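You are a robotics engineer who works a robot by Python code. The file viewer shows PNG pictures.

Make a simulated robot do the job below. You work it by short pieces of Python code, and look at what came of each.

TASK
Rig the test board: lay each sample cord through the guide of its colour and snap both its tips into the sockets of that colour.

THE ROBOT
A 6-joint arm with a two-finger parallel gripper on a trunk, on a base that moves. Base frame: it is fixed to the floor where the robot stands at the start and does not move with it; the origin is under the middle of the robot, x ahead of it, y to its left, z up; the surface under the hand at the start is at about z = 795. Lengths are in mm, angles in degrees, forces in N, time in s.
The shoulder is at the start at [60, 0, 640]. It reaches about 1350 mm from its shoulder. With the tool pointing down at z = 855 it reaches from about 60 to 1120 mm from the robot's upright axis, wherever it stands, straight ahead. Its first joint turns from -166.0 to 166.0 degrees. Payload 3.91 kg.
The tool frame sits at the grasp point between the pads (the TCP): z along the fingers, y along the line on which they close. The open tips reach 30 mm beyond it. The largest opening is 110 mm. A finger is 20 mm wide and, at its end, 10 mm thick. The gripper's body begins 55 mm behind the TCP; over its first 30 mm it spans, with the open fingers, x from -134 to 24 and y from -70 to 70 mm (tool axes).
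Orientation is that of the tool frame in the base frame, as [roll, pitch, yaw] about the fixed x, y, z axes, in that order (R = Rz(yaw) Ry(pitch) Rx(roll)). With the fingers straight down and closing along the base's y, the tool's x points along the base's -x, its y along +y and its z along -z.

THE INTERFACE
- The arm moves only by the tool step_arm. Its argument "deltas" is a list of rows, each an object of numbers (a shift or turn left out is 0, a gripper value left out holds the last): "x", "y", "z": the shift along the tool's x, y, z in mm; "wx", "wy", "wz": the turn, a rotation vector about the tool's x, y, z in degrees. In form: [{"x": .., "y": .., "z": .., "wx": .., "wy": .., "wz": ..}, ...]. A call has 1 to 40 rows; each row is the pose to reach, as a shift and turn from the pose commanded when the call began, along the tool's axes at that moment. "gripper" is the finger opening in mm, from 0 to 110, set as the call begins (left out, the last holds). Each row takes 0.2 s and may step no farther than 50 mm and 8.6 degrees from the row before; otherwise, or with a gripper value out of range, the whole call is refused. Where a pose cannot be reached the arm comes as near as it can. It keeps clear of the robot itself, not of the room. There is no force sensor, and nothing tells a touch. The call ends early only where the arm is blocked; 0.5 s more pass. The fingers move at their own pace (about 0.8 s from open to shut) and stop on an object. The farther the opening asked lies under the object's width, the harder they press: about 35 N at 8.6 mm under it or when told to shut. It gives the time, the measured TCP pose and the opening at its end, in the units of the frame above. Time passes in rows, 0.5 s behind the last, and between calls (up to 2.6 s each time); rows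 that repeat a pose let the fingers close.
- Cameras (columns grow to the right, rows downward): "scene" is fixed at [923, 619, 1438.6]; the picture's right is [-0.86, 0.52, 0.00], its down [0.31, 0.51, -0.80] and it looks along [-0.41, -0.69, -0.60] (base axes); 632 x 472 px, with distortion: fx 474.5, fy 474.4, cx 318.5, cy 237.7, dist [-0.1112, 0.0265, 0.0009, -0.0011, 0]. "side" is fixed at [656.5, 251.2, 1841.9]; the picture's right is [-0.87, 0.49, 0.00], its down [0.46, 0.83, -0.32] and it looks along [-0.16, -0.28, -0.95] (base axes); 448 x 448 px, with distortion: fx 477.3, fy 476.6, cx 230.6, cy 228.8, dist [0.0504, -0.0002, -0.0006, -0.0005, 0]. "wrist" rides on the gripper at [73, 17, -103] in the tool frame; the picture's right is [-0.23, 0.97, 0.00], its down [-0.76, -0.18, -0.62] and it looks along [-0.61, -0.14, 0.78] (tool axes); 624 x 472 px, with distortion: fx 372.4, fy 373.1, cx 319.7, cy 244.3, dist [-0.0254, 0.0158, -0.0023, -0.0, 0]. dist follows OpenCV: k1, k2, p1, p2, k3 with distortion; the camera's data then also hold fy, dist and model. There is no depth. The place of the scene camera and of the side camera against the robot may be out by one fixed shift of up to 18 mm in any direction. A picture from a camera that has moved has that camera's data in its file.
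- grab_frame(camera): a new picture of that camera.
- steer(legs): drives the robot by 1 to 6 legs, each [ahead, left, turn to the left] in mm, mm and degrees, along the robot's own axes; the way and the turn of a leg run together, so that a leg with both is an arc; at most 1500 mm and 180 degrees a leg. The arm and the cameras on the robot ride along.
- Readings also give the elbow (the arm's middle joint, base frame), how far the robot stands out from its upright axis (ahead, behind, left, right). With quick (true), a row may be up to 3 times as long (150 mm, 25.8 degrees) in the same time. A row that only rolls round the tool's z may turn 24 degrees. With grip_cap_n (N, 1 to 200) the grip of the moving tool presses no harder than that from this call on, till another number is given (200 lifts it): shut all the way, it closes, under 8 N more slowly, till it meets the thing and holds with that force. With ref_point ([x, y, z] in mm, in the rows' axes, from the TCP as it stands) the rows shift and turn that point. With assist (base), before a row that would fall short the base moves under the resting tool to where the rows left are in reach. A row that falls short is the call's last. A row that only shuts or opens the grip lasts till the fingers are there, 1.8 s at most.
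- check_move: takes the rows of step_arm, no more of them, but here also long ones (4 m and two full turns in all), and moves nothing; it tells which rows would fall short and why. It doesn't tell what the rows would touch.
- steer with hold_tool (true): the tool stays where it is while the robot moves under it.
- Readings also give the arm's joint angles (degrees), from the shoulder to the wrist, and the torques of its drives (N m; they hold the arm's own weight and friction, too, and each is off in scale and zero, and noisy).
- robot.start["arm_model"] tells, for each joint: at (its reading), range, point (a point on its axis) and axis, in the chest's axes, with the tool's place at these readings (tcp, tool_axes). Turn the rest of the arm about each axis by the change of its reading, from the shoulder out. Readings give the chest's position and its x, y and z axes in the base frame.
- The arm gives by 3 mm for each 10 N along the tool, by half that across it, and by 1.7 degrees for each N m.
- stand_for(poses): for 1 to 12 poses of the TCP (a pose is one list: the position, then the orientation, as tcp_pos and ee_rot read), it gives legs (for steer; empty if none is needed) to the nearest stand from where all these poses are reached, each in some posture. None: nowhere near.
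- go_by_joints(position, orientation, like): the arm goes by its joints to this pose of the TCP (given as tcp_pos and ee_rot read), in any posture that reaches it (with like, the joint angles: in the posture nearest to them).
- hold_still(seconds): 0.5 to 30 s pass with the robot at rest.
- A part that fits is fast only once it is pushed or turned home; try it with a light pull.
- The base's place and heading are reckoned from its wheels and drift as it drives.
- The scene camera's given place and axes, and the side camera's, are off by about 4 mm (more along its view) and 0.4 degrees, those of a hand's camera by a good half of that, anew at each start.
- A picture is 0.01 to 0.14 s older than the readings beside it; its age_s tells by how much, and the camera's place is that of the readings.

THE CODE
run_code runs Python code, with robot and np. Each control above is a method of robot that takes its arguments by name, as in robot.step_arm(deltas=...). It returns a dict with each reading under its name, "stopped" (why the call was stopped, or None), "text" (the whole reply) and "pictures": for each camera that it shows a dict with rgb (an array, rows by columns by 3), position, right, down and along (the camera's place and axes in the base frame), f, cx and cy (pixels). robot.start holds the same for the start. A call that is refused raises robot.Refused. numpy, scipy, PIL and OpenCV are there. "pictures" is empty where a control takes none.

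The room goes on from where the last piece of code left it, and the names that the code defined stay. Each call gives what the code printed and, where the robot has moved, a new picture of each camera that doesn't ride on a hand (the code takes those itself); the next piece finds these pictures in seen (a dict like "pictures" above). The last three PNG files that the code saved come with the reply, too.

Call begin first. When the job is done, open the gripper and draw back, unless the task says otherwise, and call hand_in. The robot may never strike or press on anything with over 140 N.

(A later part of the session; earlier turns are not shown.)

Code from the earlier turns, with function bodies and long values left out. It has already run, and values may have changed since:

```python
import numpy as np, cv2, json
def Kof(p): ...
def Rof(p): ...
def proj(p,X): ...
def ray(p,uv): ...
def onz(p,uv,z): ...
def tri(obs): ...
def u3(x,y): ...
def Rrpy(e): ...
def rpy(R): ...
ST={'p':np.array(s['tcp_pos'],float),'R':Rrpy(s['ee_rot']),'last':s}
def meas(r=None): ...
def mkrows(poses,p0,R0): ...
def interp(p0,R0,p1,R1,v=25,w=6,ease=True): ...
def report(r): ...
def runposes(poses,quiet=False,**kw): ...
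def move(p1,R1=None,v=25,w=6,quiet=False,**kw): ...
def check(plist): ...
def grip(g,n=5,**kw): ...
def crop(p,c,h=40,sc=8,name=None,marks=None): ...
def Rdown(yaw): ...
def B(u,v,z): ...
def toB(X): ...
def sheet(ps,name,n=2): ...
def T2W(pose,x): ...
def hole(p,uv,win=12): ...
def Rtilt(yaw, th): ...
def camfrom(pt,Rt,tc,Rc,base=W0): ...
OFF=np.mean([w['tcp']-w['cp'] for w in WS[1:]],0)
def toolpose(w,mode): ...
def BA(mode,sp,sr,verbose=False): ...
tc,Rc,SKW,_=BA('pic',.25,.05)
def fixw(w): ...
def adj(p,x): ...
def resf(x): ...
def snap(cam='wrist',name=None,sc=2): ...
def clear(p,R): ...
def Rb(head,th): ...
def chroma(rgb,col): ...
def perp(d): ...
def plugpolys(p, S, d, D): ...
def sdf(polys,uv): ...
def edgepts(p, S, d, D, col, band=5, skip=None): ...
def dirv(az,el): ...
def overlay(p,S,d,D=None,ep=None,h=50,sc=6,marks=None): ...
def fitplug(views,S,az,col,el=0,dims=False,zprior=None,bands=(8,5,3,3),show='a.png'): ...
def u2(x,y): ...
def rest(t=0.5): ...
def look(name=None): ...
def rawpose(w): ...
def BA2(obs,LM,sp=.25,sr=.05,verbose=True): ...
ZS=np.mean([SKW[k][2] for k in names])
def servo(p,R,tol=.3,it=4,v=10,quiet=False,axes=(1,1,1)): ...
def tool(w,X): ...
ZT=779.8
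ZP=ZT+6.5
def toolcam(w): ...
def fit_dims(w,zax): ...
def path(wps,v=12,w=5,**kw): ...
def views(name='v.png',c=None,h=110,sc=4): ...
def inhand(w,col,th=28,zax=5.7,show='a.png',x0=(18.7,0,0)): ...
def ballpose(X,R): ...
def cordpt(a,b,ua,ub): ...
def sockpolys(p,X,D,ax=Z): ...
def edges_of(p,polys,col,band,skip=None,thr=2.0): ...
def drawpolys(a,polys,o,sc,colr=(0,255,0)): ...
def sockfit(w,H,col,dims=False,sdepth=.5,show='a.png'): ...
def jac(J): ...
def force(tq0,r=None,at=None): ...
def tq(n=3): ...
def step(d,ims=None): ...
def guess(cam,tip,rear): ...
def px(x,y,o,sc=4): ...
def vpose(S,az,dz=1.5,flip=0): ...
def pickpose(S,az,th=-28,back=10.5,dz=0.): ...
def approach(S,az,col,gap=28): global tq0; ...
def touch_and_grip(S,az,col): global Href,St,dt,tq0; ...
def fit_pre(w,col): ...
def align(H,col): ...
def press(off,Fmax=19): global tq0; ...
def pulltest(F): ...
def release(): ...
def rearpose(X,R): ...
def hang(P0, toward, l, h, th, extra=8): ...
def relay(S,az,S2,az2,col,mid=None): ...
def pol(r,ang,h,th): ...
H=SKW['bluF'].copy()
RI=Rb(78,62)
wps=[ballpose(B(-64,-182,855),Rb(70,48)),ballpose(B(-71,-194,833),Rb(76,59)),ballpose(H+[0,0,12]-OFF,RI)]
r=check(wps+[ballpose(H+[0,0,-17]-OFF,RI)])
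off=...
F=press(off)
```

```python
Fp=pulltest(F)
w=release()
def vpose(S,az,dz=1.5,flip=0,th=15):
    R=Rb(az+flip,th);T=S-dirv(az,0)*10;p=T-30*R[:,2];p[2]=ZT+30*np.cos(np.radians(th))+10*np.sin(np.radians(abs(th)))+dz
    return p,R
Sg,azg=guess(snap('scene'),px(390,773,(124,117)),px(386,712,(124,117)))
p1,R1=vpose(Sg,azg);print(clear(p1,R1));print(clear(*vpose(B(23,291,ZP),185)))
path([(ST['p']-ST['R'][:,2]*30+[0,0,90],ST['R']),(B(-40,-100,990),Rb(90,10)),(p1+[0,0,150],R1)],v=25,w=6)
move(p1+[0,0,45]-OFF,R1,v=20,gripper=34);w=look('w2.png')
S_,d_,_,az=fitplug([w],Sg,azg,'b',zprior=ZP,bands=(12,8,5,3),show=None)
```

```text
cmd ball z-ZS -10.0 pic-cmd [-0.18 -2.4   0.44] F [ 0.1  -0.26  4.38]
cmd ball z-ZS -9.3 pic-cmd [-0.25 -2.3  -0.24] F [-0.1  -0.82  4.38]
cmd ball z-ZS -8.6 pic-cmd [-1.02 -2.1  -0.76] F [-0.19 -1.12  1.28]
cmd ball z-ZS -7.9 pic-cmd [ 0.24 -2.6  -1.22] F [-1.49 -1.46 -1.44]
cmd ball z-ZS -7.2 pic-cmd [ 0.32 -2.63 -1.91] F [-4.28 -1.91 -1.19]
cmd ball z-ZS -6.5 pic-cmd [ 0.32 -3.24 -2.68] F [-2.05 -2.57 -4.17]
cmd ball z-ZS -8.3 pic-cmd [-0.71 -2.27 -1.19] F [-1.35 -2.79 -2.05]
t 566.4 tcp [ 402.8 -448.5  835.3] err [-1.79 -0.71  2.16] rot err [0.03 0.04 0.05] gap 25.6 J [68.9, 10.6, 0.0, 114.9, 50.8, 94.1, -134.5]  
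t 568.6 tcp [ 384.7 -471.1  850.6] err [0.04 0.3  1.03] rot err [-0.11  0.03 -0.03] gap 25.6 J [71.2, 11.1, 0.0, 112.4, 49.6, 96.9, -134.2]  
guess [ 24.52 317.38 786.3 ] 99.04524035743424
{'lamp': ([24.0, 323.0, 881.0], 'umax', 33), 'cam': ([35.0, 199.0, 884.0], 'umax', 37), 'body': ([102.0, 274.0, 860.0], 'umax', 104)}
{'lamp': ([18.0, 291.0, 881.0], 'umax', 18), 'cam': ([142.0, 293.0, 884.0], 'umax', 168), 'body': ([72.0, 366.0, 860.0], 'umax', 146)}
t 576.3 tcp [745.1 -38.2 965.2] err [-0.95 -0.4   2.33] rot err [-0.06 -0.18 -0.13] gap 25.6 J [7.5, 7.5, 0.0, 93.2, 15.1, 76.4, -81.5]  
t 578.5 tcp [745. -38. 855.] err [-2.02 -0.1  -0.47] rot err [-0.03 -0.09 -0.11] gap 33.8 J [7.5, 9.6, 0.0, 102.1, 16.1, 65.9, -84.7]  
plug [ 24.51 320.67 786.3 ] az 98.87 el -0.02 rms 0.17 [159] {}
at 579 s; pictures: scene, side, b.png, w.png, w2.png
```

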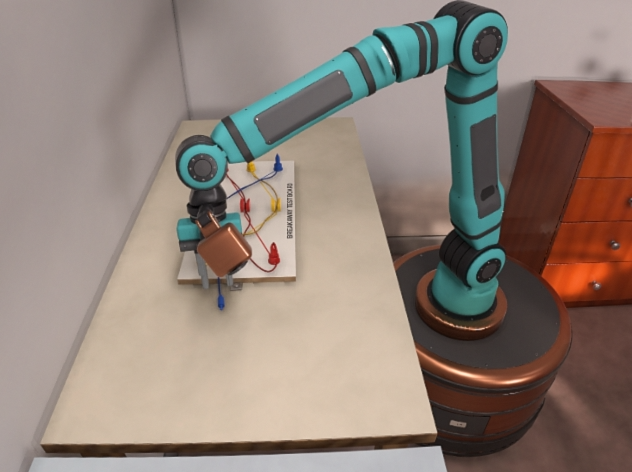

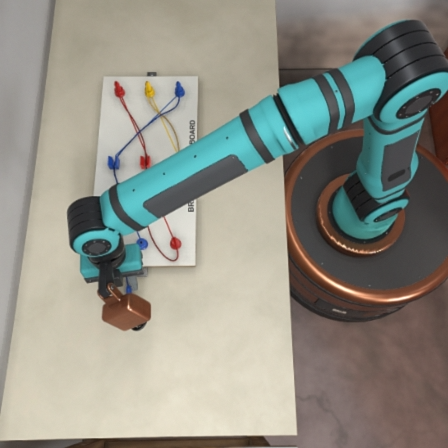

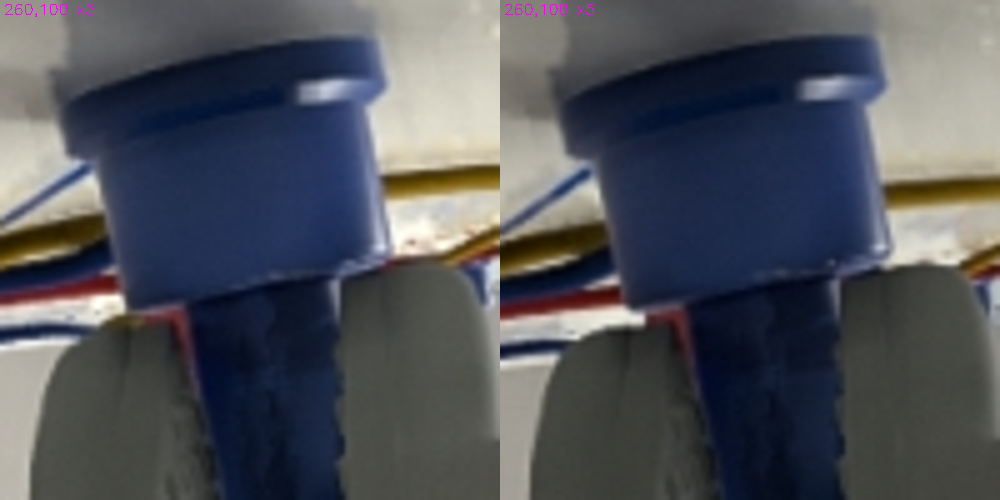

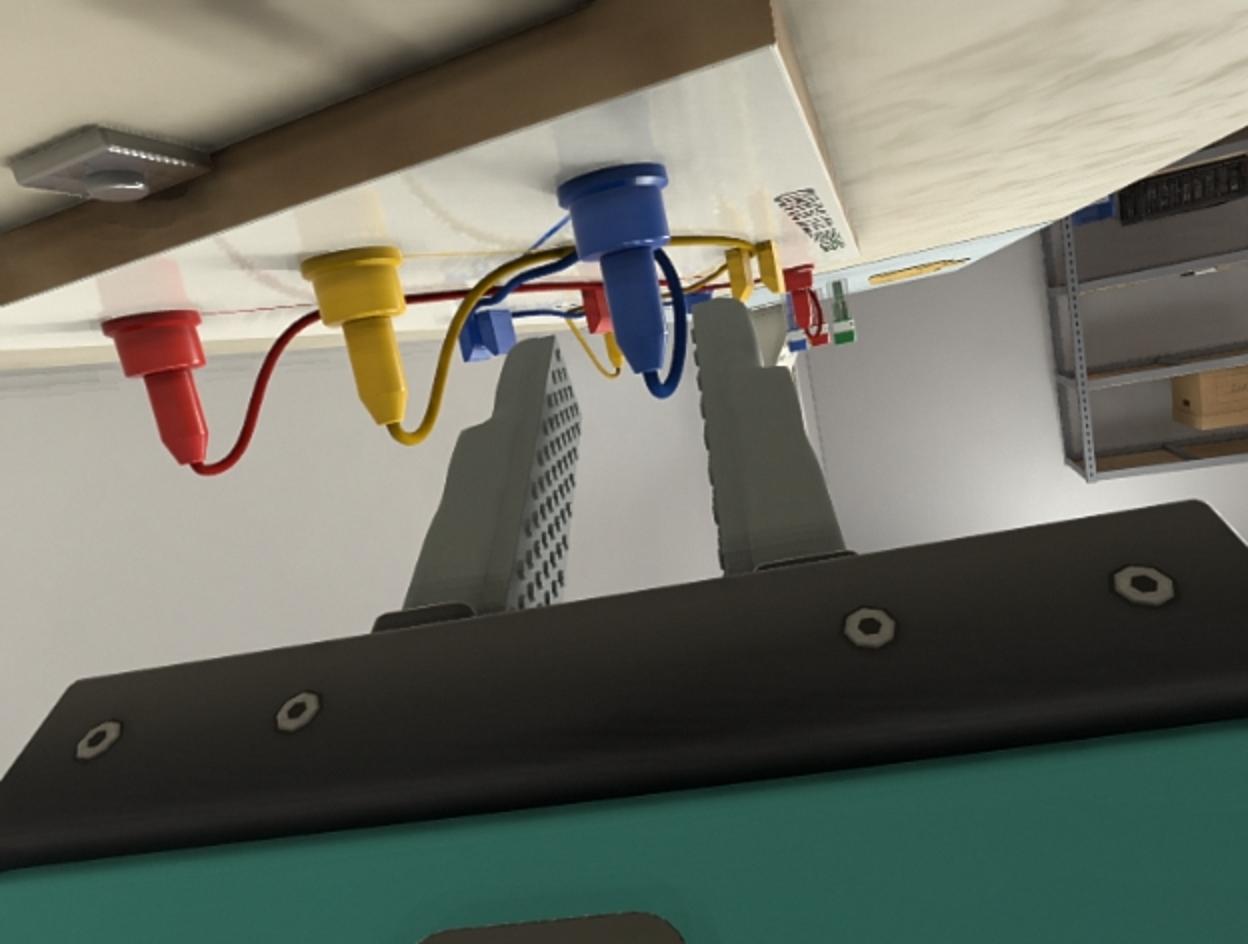

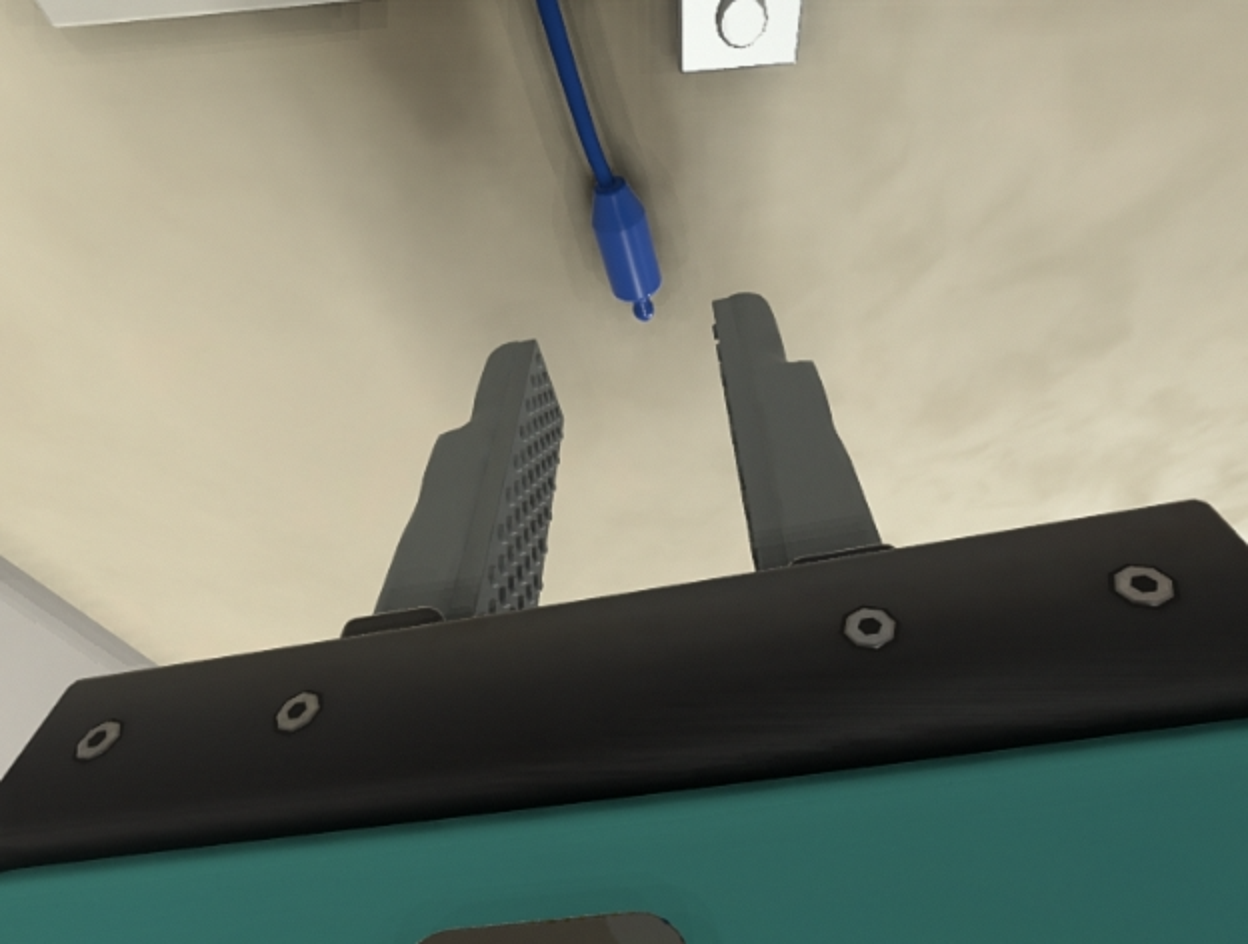

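```python
print('bracket',toB(onz(w,[u2(682,72),u2(797,63)],ZT+3)))
check([vpose(S_,az),vpose(B(25,300,ZP),140),vpose(B(25,290,ZP),184)])
S_,az=relay(S_,az,B(25,290,ZP),184,'b',mid=(B(27,308,ZP),140))
print(clear(*pickpose(S_,az)))
views(c=B(0,120,800),h=100,sc=4);
```

```text
bracket [[ 11.99 272.11 782.8 ]
 [-11.24 272.37 782.8 ]]
every row is in reach
t 584.9 tcp [746.9 -35.4 813.1] err [-1.61 -0.43  2.63] rot err [0.06 0.18 0.05] gap 12.1 J [7.3, 11.2, 0.0, 104.9, 16.7, 61.8, -85.7]  
t 596.4 tcp [757.  -54.9 863. ] err [ 0.45 -2.15  1.53] rot err [-0.09  0.04  0.29] gap 34.3 J [5.8, 16.3, 0.0, 92.4, 4.6, 85.5, -162.8]  
plug [ 24.68 290.44 786.3 ] az 179.22 el 0.01 rms 0.15 [161] {}
{'lamp': ([184.0, 298.0, 791.0], 'umax', 223), 'cam': ([24.0, 298.0, 933.0], 'umax', 36), 'body': ([95.0, 219.0, 849.0], 'umax', 194)}
at 597 s; pictures: scene, side, w2.png, v.png
```

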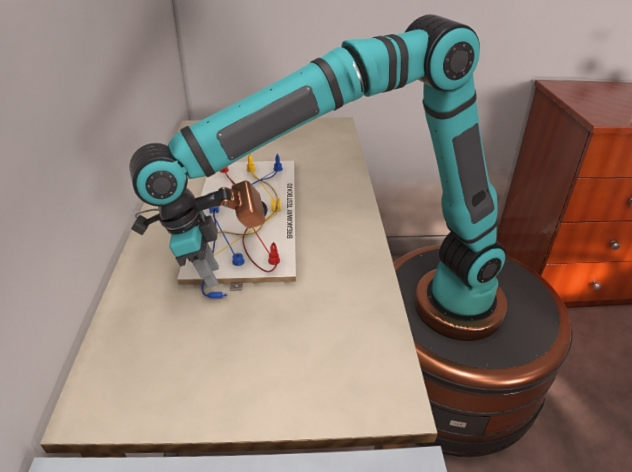

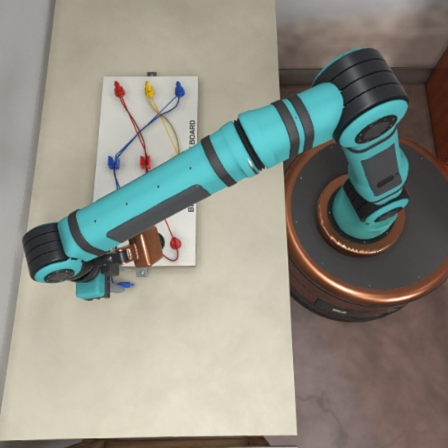

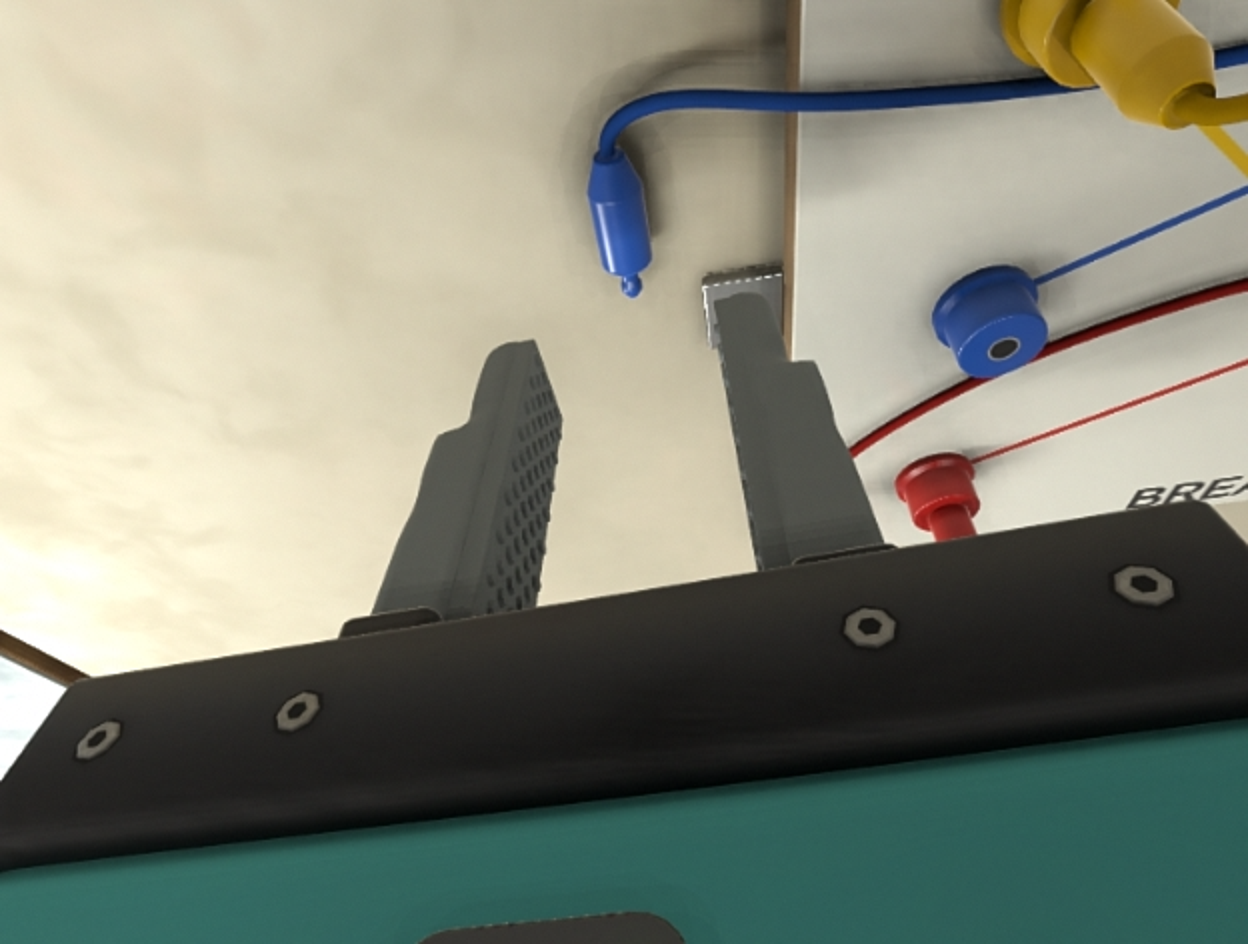

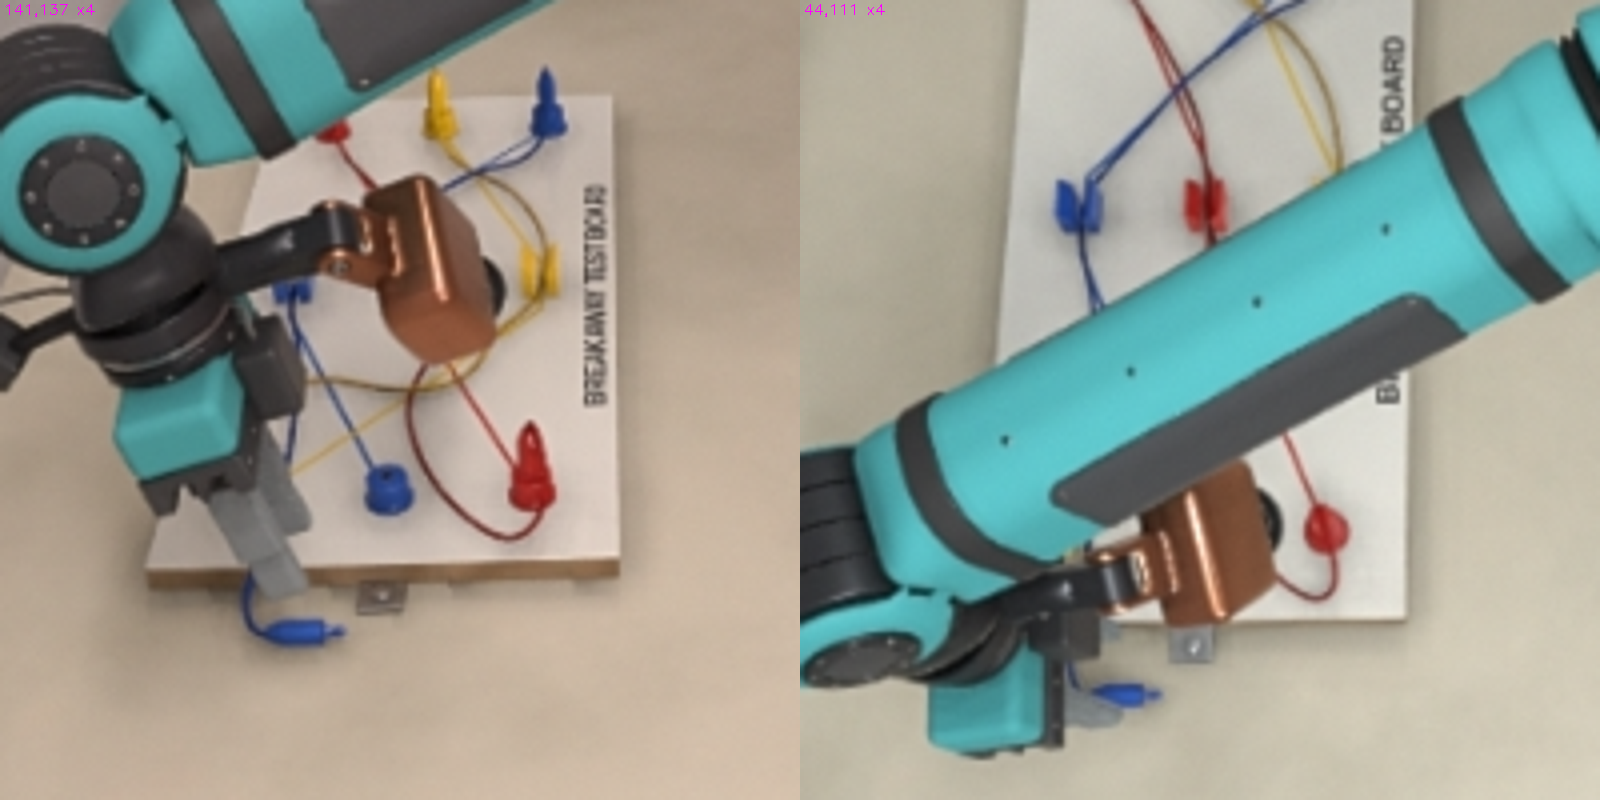

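```python
path([(B(20,310,945),Rb(180,5)),(B(10,330,945),Rb(90,0)),(B(30,300,915),Rb(0,-15))],v=20,w=7)
S_,az=approach(S_,az,'b',gap=26)
```

```text
t 604.7 tcp [747.8 -39.7 917.5] err [-0.69 -0.78  2.5 ] rot err [ 0.26 -0.14 -0.21] gap 34.3 J [5.0, 14.2, 0.0, 89.6, 6.1, 89.8, 22.5]  
{'lamp': ([184.0, 298.0, 791.0], 'umax', 223), 'cam': ([24.0, 298.0, 933.0], 'umax', 36), 'body': ([95.0, 219.0, 849.0], 'umax', 194)}
plug [ 27.7  290.46 786.3 ] az 179.5 el -0.0 rms 0.19 [184] {}
plug [ 25.07 290.77 786.31] az 179.5 el -0.01 rms 0.21 [210] {}
  err [-2.47  1.59  0.  ] tool [ 9.42  0.06 41.44]
plug [ 25.63 289.26 786.22] az 179.53 el -0.01 rms 0.22 [208] {}
  err [-0.74  0.34  0.  ] tool [ 7.62 -0.15 40.4 ]
plug [ 25.61 289.27 786.22] az 179.53 el -0.01 rms 0.22 [208] {}
  err [-0.77  0.36  0.  ] tool [ 7.65 -0.14 40.41]
at 612 s; pictures: scene, side, w.png
```

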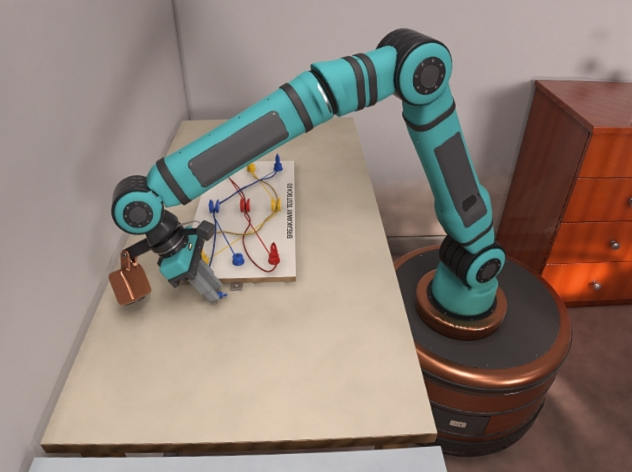

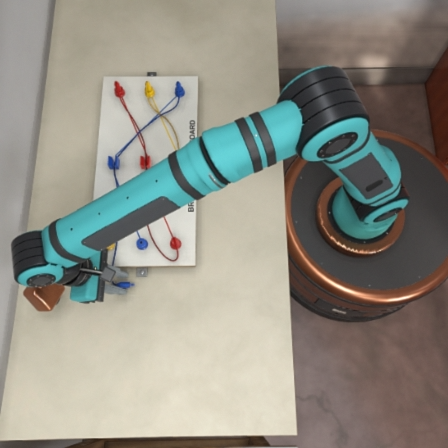

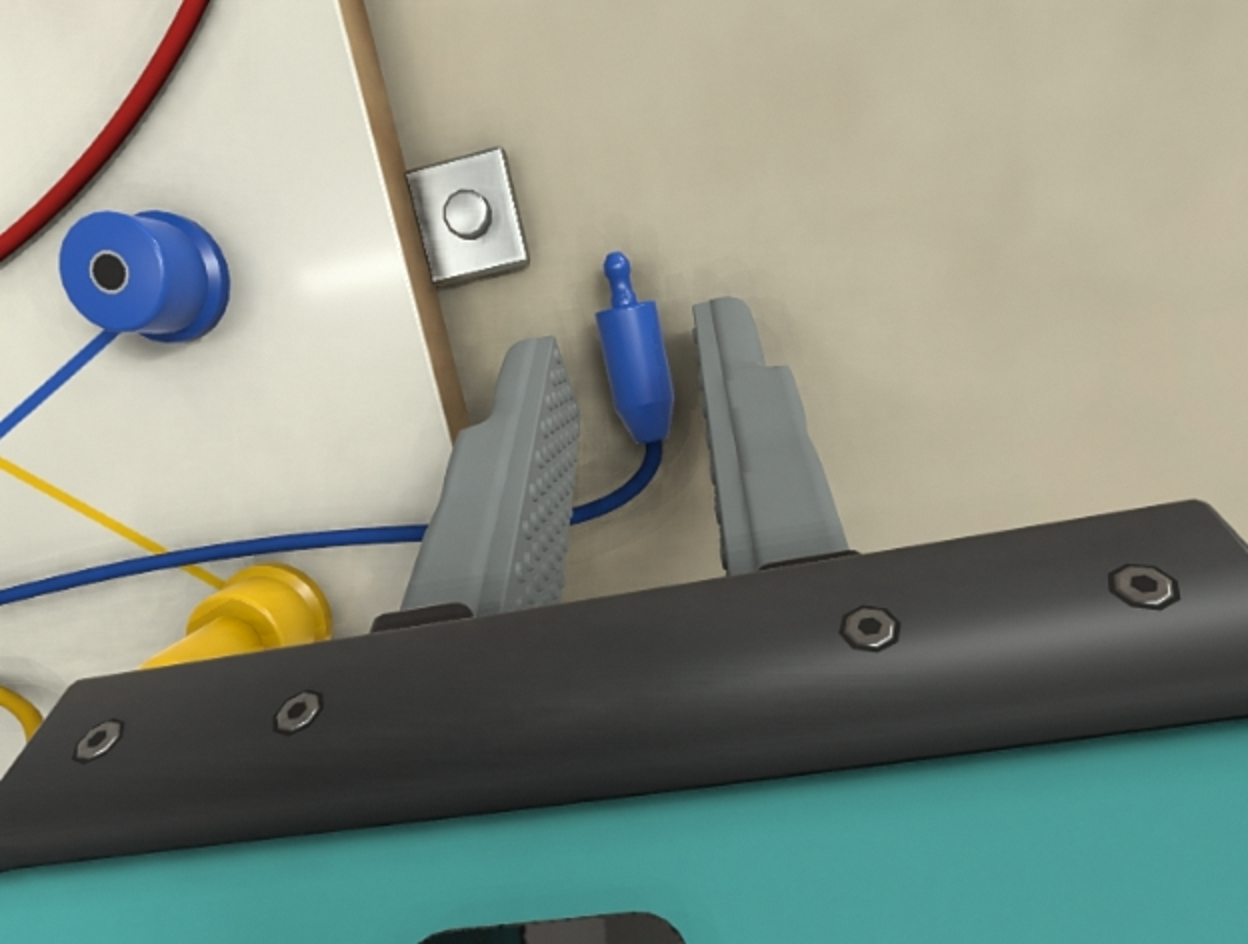

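```python
touch_and_grip(S_,az,'b')
H=SKW['bluN'].copy();H[2]=ZS;RI=Rb(-85,62)
wps=[ballpose(B(8,275,825),Rb(-8,-8)),ballpose(B(2,262,835),Rb(-35,5)),ballpose(B(-8,240,842),Rb(-70,25)),ballpose(B(-12,208,838),Rb(-83,52)),ballpose(H+[0,0,18]-OFF,RI)]
for q in wps: print(toB(q[0]),clear(*q))
r=check(wps+[ballpose(H+[0,0,-17]-OFF,RI)])
if 'every row' in r['text']:
    path(wps,v=7,w=4);w=look('w.png');views();
```

```text
corner z 782.5 F [ 0.07  0.33 -0.21]
  corner z 781.5 F [-0.3   0.07 -1.02]
  corner z 780.5 F [0.29 0.26 0.34]
  corner z 779.5 F [-2.72  1.47  3.58]
  F [0.71 1.36 0.74]
  pre-grip s,y,yaw,h [19.31  0.31 -0.    6.13] 0.24
t 622.5 tcp [760.7 -56.6 810.4] err [-0.63 -0.3   0.62] rot err [ 0.13  0.05 -0.21] gap 11.8 J [7.6, 22.2, 0.0, 91.1, 9.9, 92.8, 19.4]  
inhand [19.13  0.09  0.  ] S [ 9.66  0.09 33.77] rms 0.44 82
[ 29.89 271.82 859.96] {'lamp': ([163.0, 263.0, 887.0], 'umax', 180), 'cam': ([-33.0, 289.0, 965.0], 'umax', -30), 'body': ([51.0, 198.0, 911.0], 'umax', 113)}
[ 13.16 254.06 874.04] {'lamp': ([97.0, 207.0, 928.0], 'umax', 150), 'cam': ([-54.0, 311.0, 962.0], 'umax', -40), 'body': ([-51.0, 213.0, 927.0], 'umax', 69)}
[ -8.26 240.42 883.37] {'lamp': ([-5.0, 230.0, 955.0], 'umax', 82), 'cam': ([-39.0, 348.0, 936.0], 'umax', -17), 'body': ([-89.0, 259.0, 923.0], 'umax', 57)}
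[-14.44 227.06 874.64] {'lamp': ([-17.0, 250.0, 943.0], 'umax', 53), 'cam': ([-23.0, 377.0, 866.0], 'umax', 1), 'body': ([-91.0, 276.0, 890.0], 'umax', 52)}
[ -1.5  225.33 860.15] {'lamp': ([-4.0, 259.0, 924.0], 'umax', 63), 'cam': ([-4.0, 372.0, 826.0], 'umax', 19), 'body': ([-76.0, 279.0, 865.0], 'umax', 65)}
every row is in reach
t 633.5 tcp [684.6 -89.2 861.4] err [-0.88  0.69  1.25] rot err [-0.22 -0.01  0.04] gap 11.8 J [-6.4, 15.4, 0.0, 105.2, -51.1, 97.7, 131.1]
at 634 s; pictures: scene, side, a.png, w.png, v.png
```

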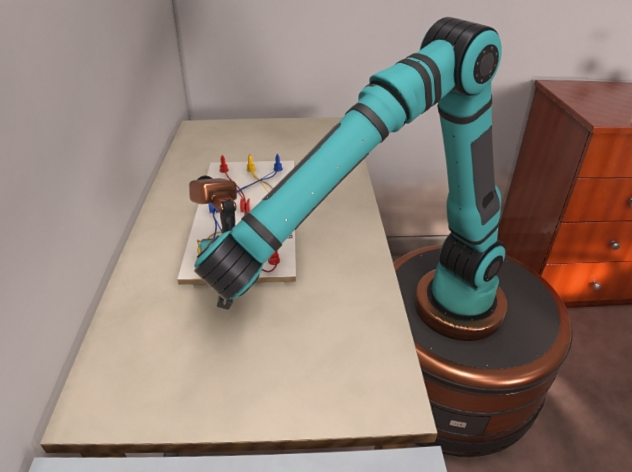

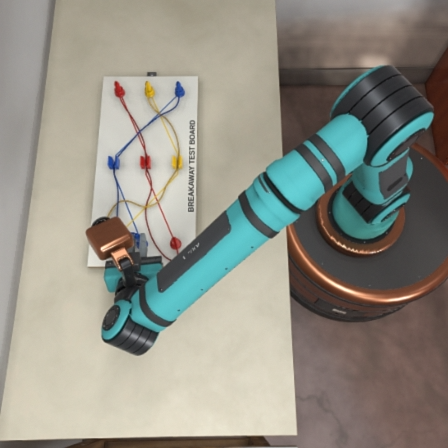

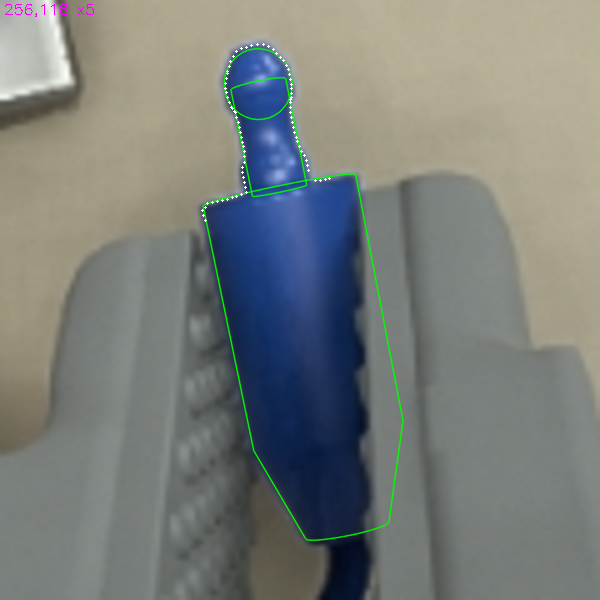

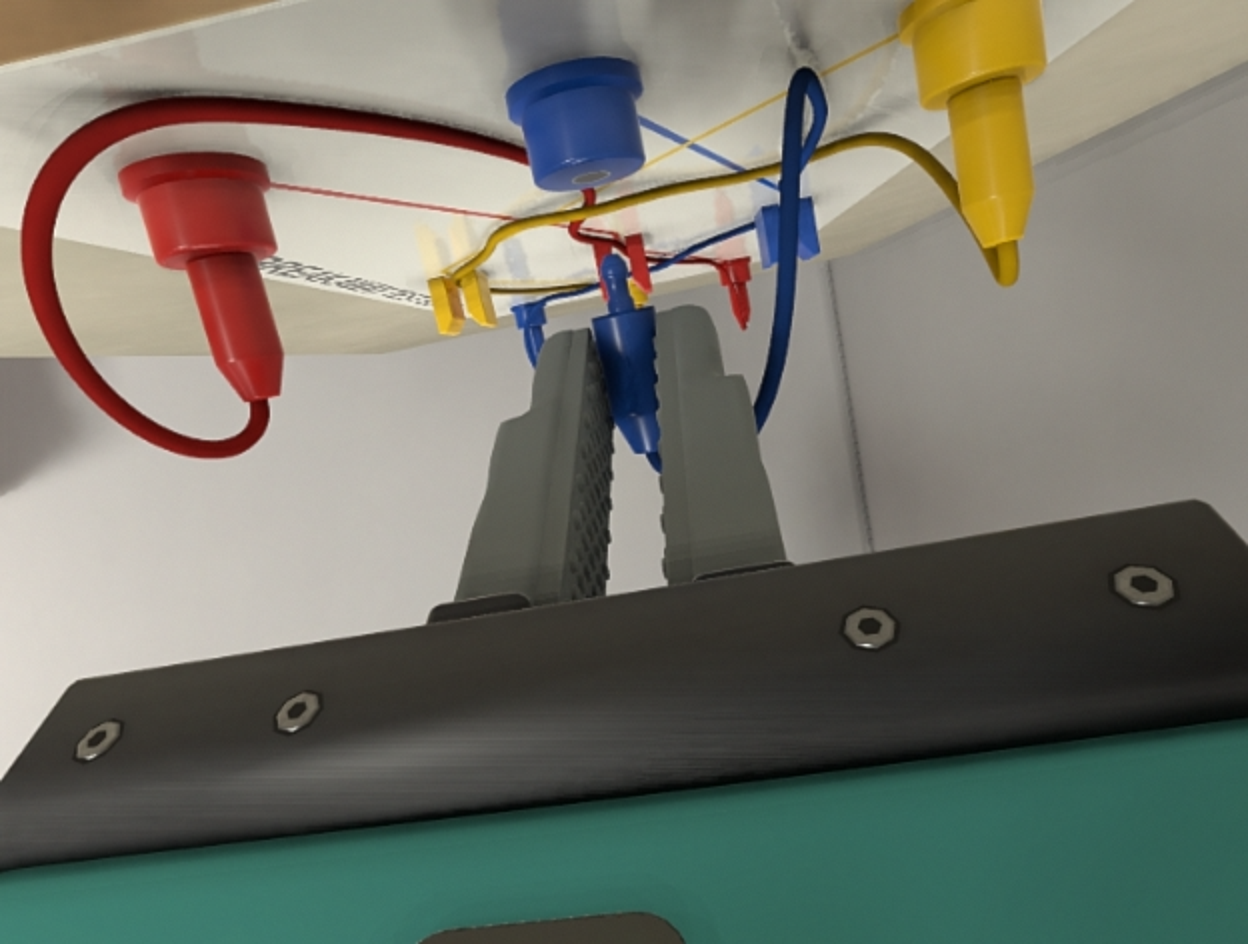

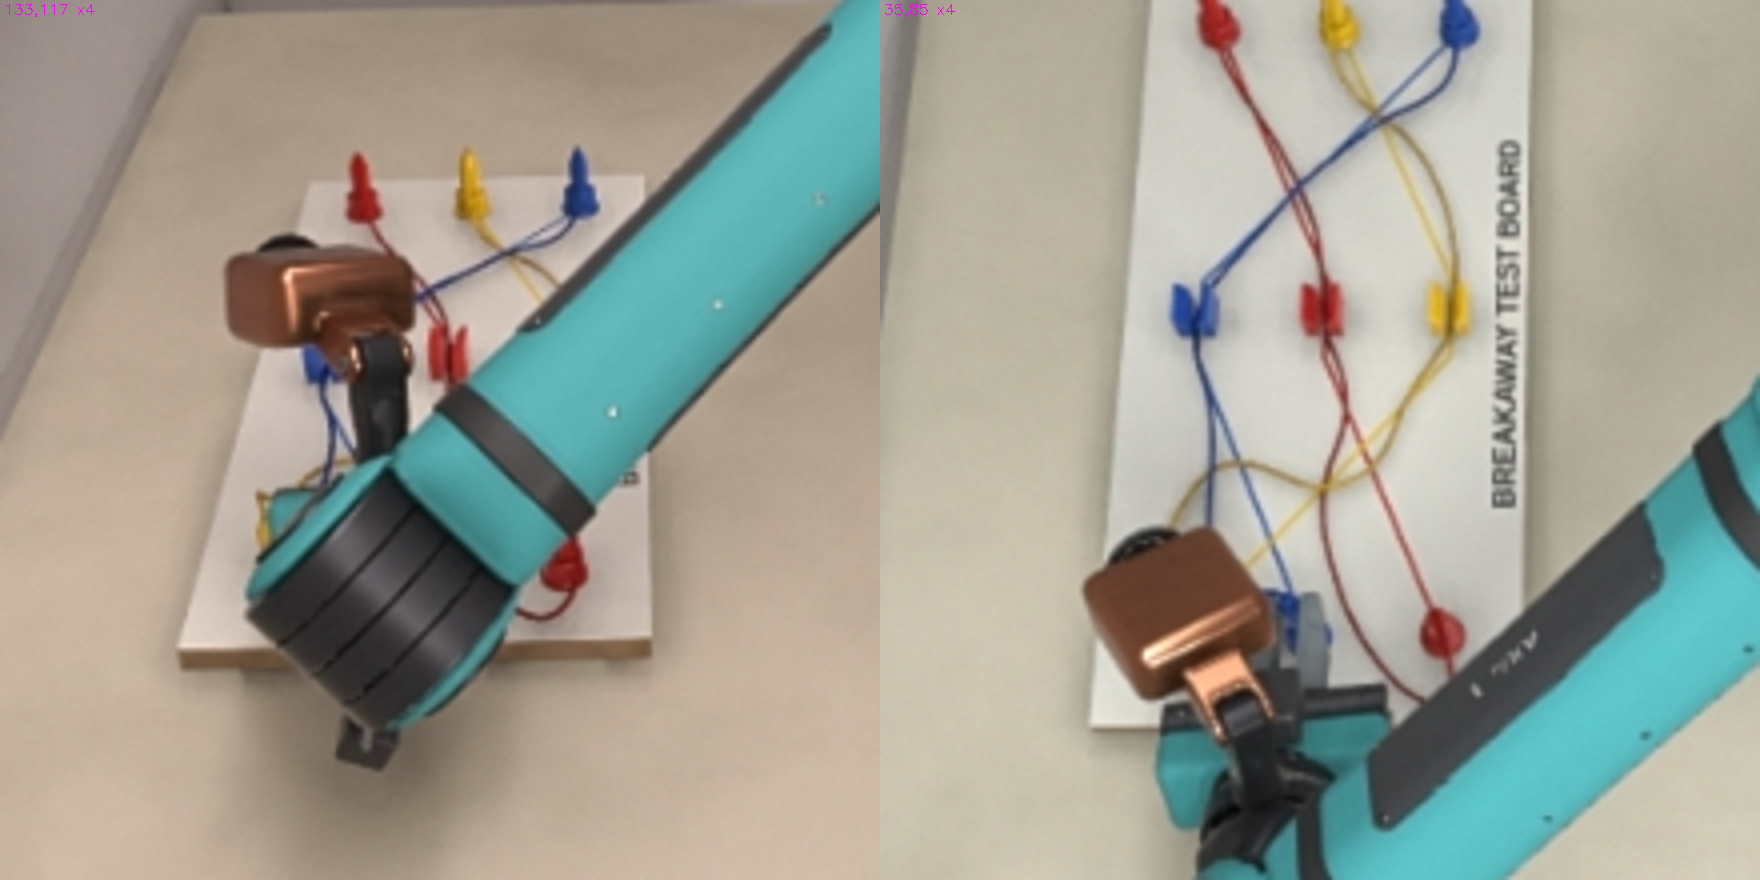

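```python
off=align(H,'b')
if np.linalg.norm(off[:2])<.8: F=press(off)
```

```text
sock shift [ 0.75  2.37 -1.93] depth -2.11 rms 0.55 {} | hole-ball (xyz) [ 0.41  2.05 -9.13]
sock shift [ 2.21  2.04 -0.71] depth -2.74 rms 0.38 {} | hole-ball (xyz) [ 0.34  1.3  -6.94]
sock shift [ 0.59  2.2  -0.96] depth -2.05 rms 0.32 {} | hole-ball (xyz) [-0.44 -0.71 -5.89]
sock shift [ 0.9   1.14 -0.71] depth -1.32 rms 0.27 {} | hole-ball (xyz) [-0.8  -0.05 -5.7 ]
at 640 s; pictures: scene, side, a.png
```

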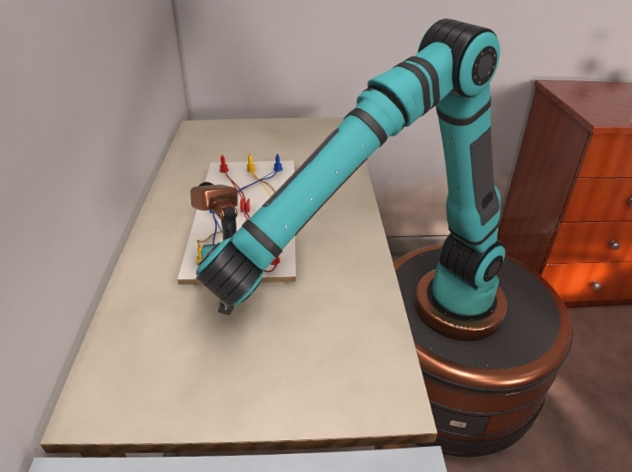

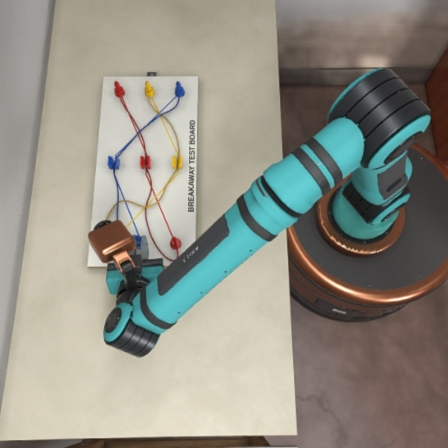

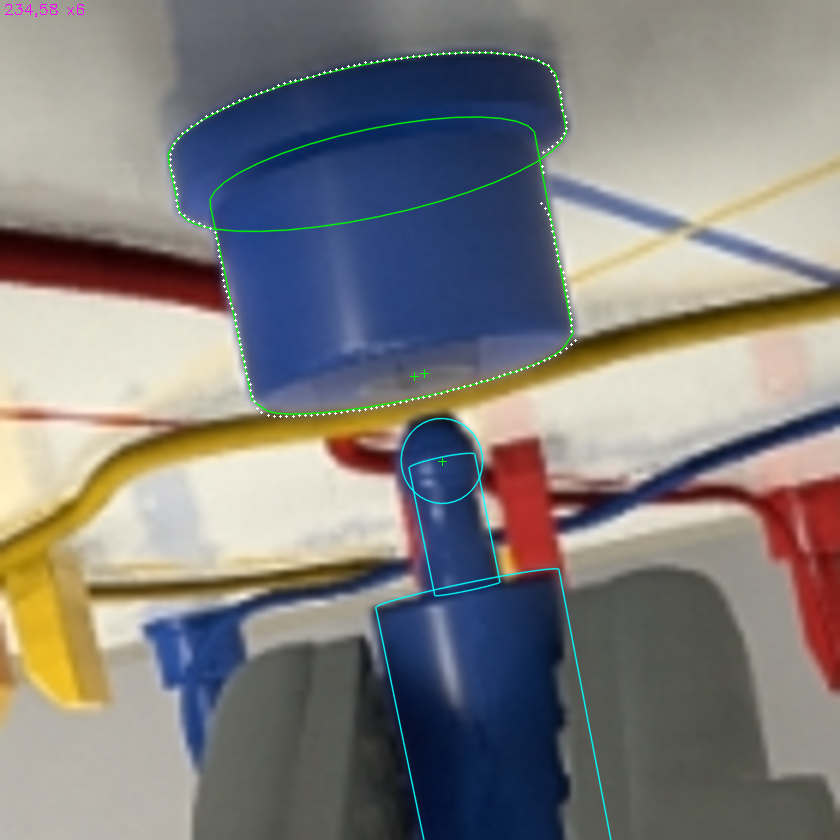

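```python
w=look();X,D,off=sockfit(w,H,'b',sdepth=1.0)
if np.linalg.norm(off[:2])<1.1: F=press(off)
```

```text
sock shift [ 1.48  2.15 -0.36] depth -2.52 rms 0.35 {} | hole-ball (xyz) [ 0.5   0.36 -5.82]
cmd ball z-ZS 3.2 pic-cmd [ 0.64 -2.56 -1.92] F [-0.06 -0.28  0.01]
cmd ball z-ZS 1.6 pic-cmd [ 1.9  -1.33 -1.14] F [ 0.04 -0.52  1.05]
cmd ball z-ZS 0.0 pic-cmd [ 0.9  -1.88 -1.69] F [-2.94 -2.71  1.67]
cmd ball z-ZS -1.6 pic-cmd [ 1.1  -1.49 -0.75] F [-0.79 -2.97  2.3 ]
cmd ball z-ZS -3.2 pic-cmd [ 1.71 -1.41 -0.09] F [ 0.19 -3.1   3.45]
cmd ball z-ZS -4.8 pic-cmd [1.29 0.13 0.22] F [ 0.13 -2.79  6.09]
cmd ball z-ZS -6.4 pic-cmd [1.33 0.42 1.38] F [-0.36  0.23  7.34]
cmd ball z-ZS -8.0 pic-cmd [ 1.36 -0.59 -0.11] F [ 0.75 -1.33  5.97]
cmd ball z-ZS -9.6 pic-cmd [1.04 0.75 1.51] F [-0.86  1.16  6.22]
cmd ball z-ZS -11.2 pic-cmd [ 1.6  -0.91  1.27] F [ 1.62 -0.7   6.45]
cmd ball z-ZS -12.8 pic-cmd [0.9  0.07 1.74] F [ 2.04 -2.34 10.65]
cmd ball z-ZS -14.4 pic-cmd [ 1.37 -0.55  4.24] F [-0.24 -1.17 15.83]
cmd ball z-ZS -16.0 pic-cmd [1.32 0.72 6.25] F [-1.58 -2.12 21.26]
ball centre commanded below the top by 15.9 less give 9.5
at 655 s; pictures: scene, side, a.png, b.png
```

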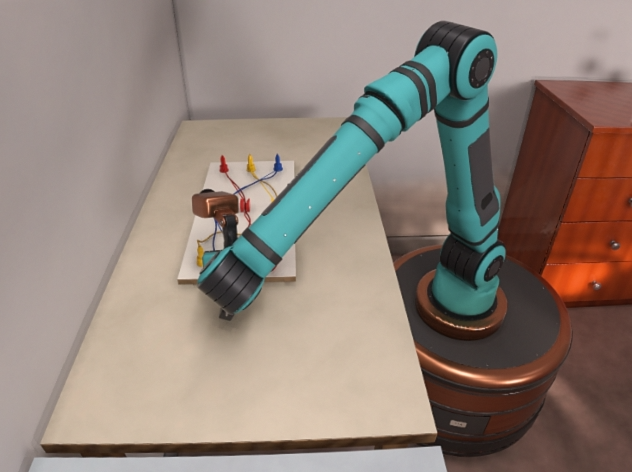

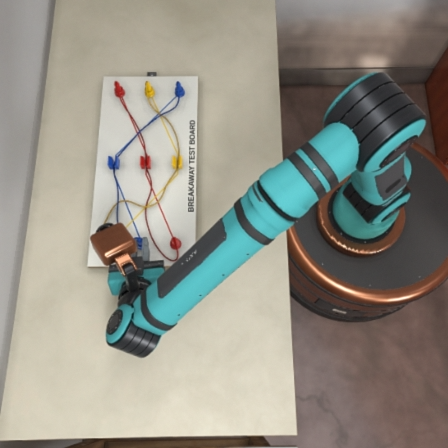

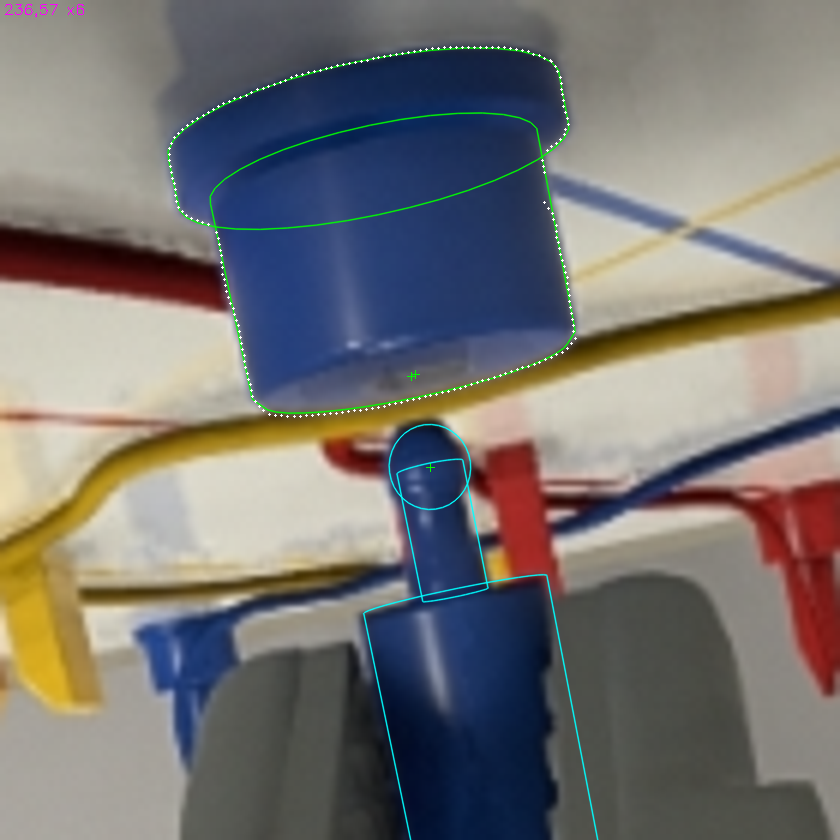

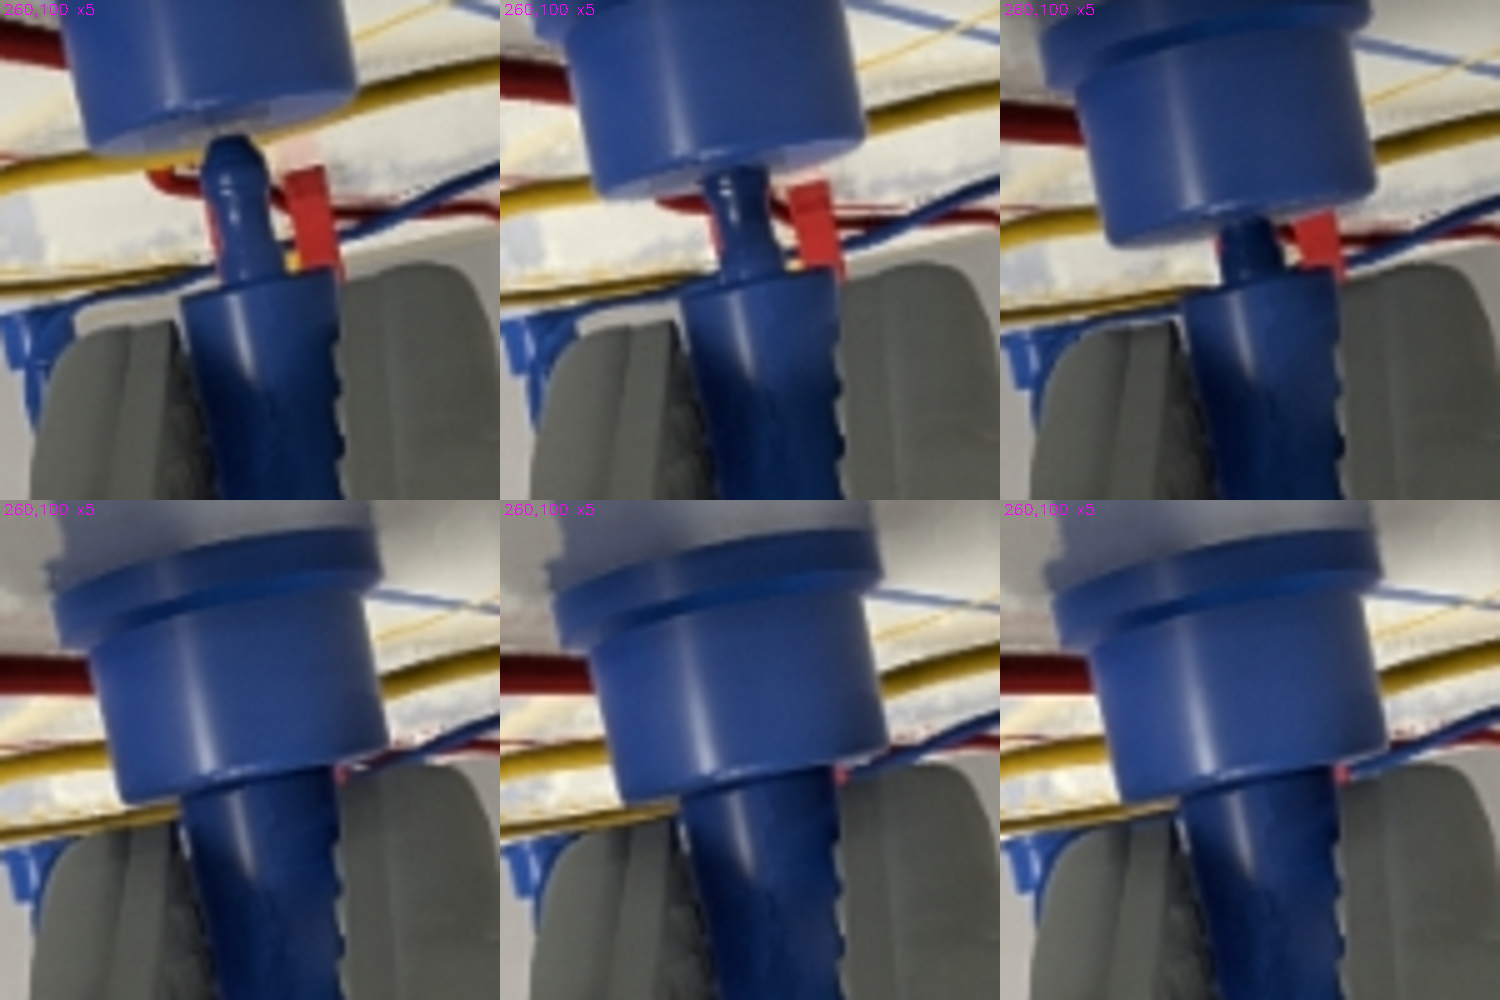

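```python
Fp=pulltest(F)
w=release()
move(ST['p']-ST['R'][:,2]*35,v=6);w=look('w2.png')
```

```text
cmd ball z-ZS -10.0 pic-cmd [-0.04  0.33  0.71] F [-1.34  0.12  5.82]
cmd ball z-ZS -9.3 pic-cmd [ 0.02 -0.98 -0.93] F [-1.17  0.74  2.45]
cmd ball z-ZS -8.6 pic-cmd [ 1.49 -1.47 -0.23] F [-1.08  1.69  0.35]
cmd ball z-ZS -7.9 pic-cmd [ 1.5  -1.49 -0.9 ] F [-1.61  1.61 -0.1 ]
cmd ball z-ZS -7.2 pic-cmd [ 0.68 -1.   -2.42] F [-1.66  2.18 -2.7 ]
cmd ball z-ZS -9.0 pic-cmd [ 0.63  0.23 -1.51] F [-1.47  1.09  2.07]
t 661.5 tcp [685.2 -91.7 834. ] err [ 0.02 -2.01  0.89] rot err [-0.07  0.08 -0.03] gap 25.7 J [-6.2, 16.5, 0.0, 106.7, -50.8, 96.0, 133.0]  
t 663.7 tcp [697.2 -64.  849.8] err [-0.13 -2.73  0.26] rot err [-0.07  0.08 -0.03] gap 25.7 J [-8.4, 17.2, 0.0, 103.9, -49.7, 98.8, 132.5]  
t 666.3 tcp [709.3 -34.5 865.5] err [-0.19 -1.64 -0.47] rot err [-0.09  0.04  0.06] gap 25.7 J [-10.4, 17.9, 0.0, 100.9, -48.8, 101.6, 132.0]
at 667 s; pictures: scene, side, b.png, w.png, w2.png
```

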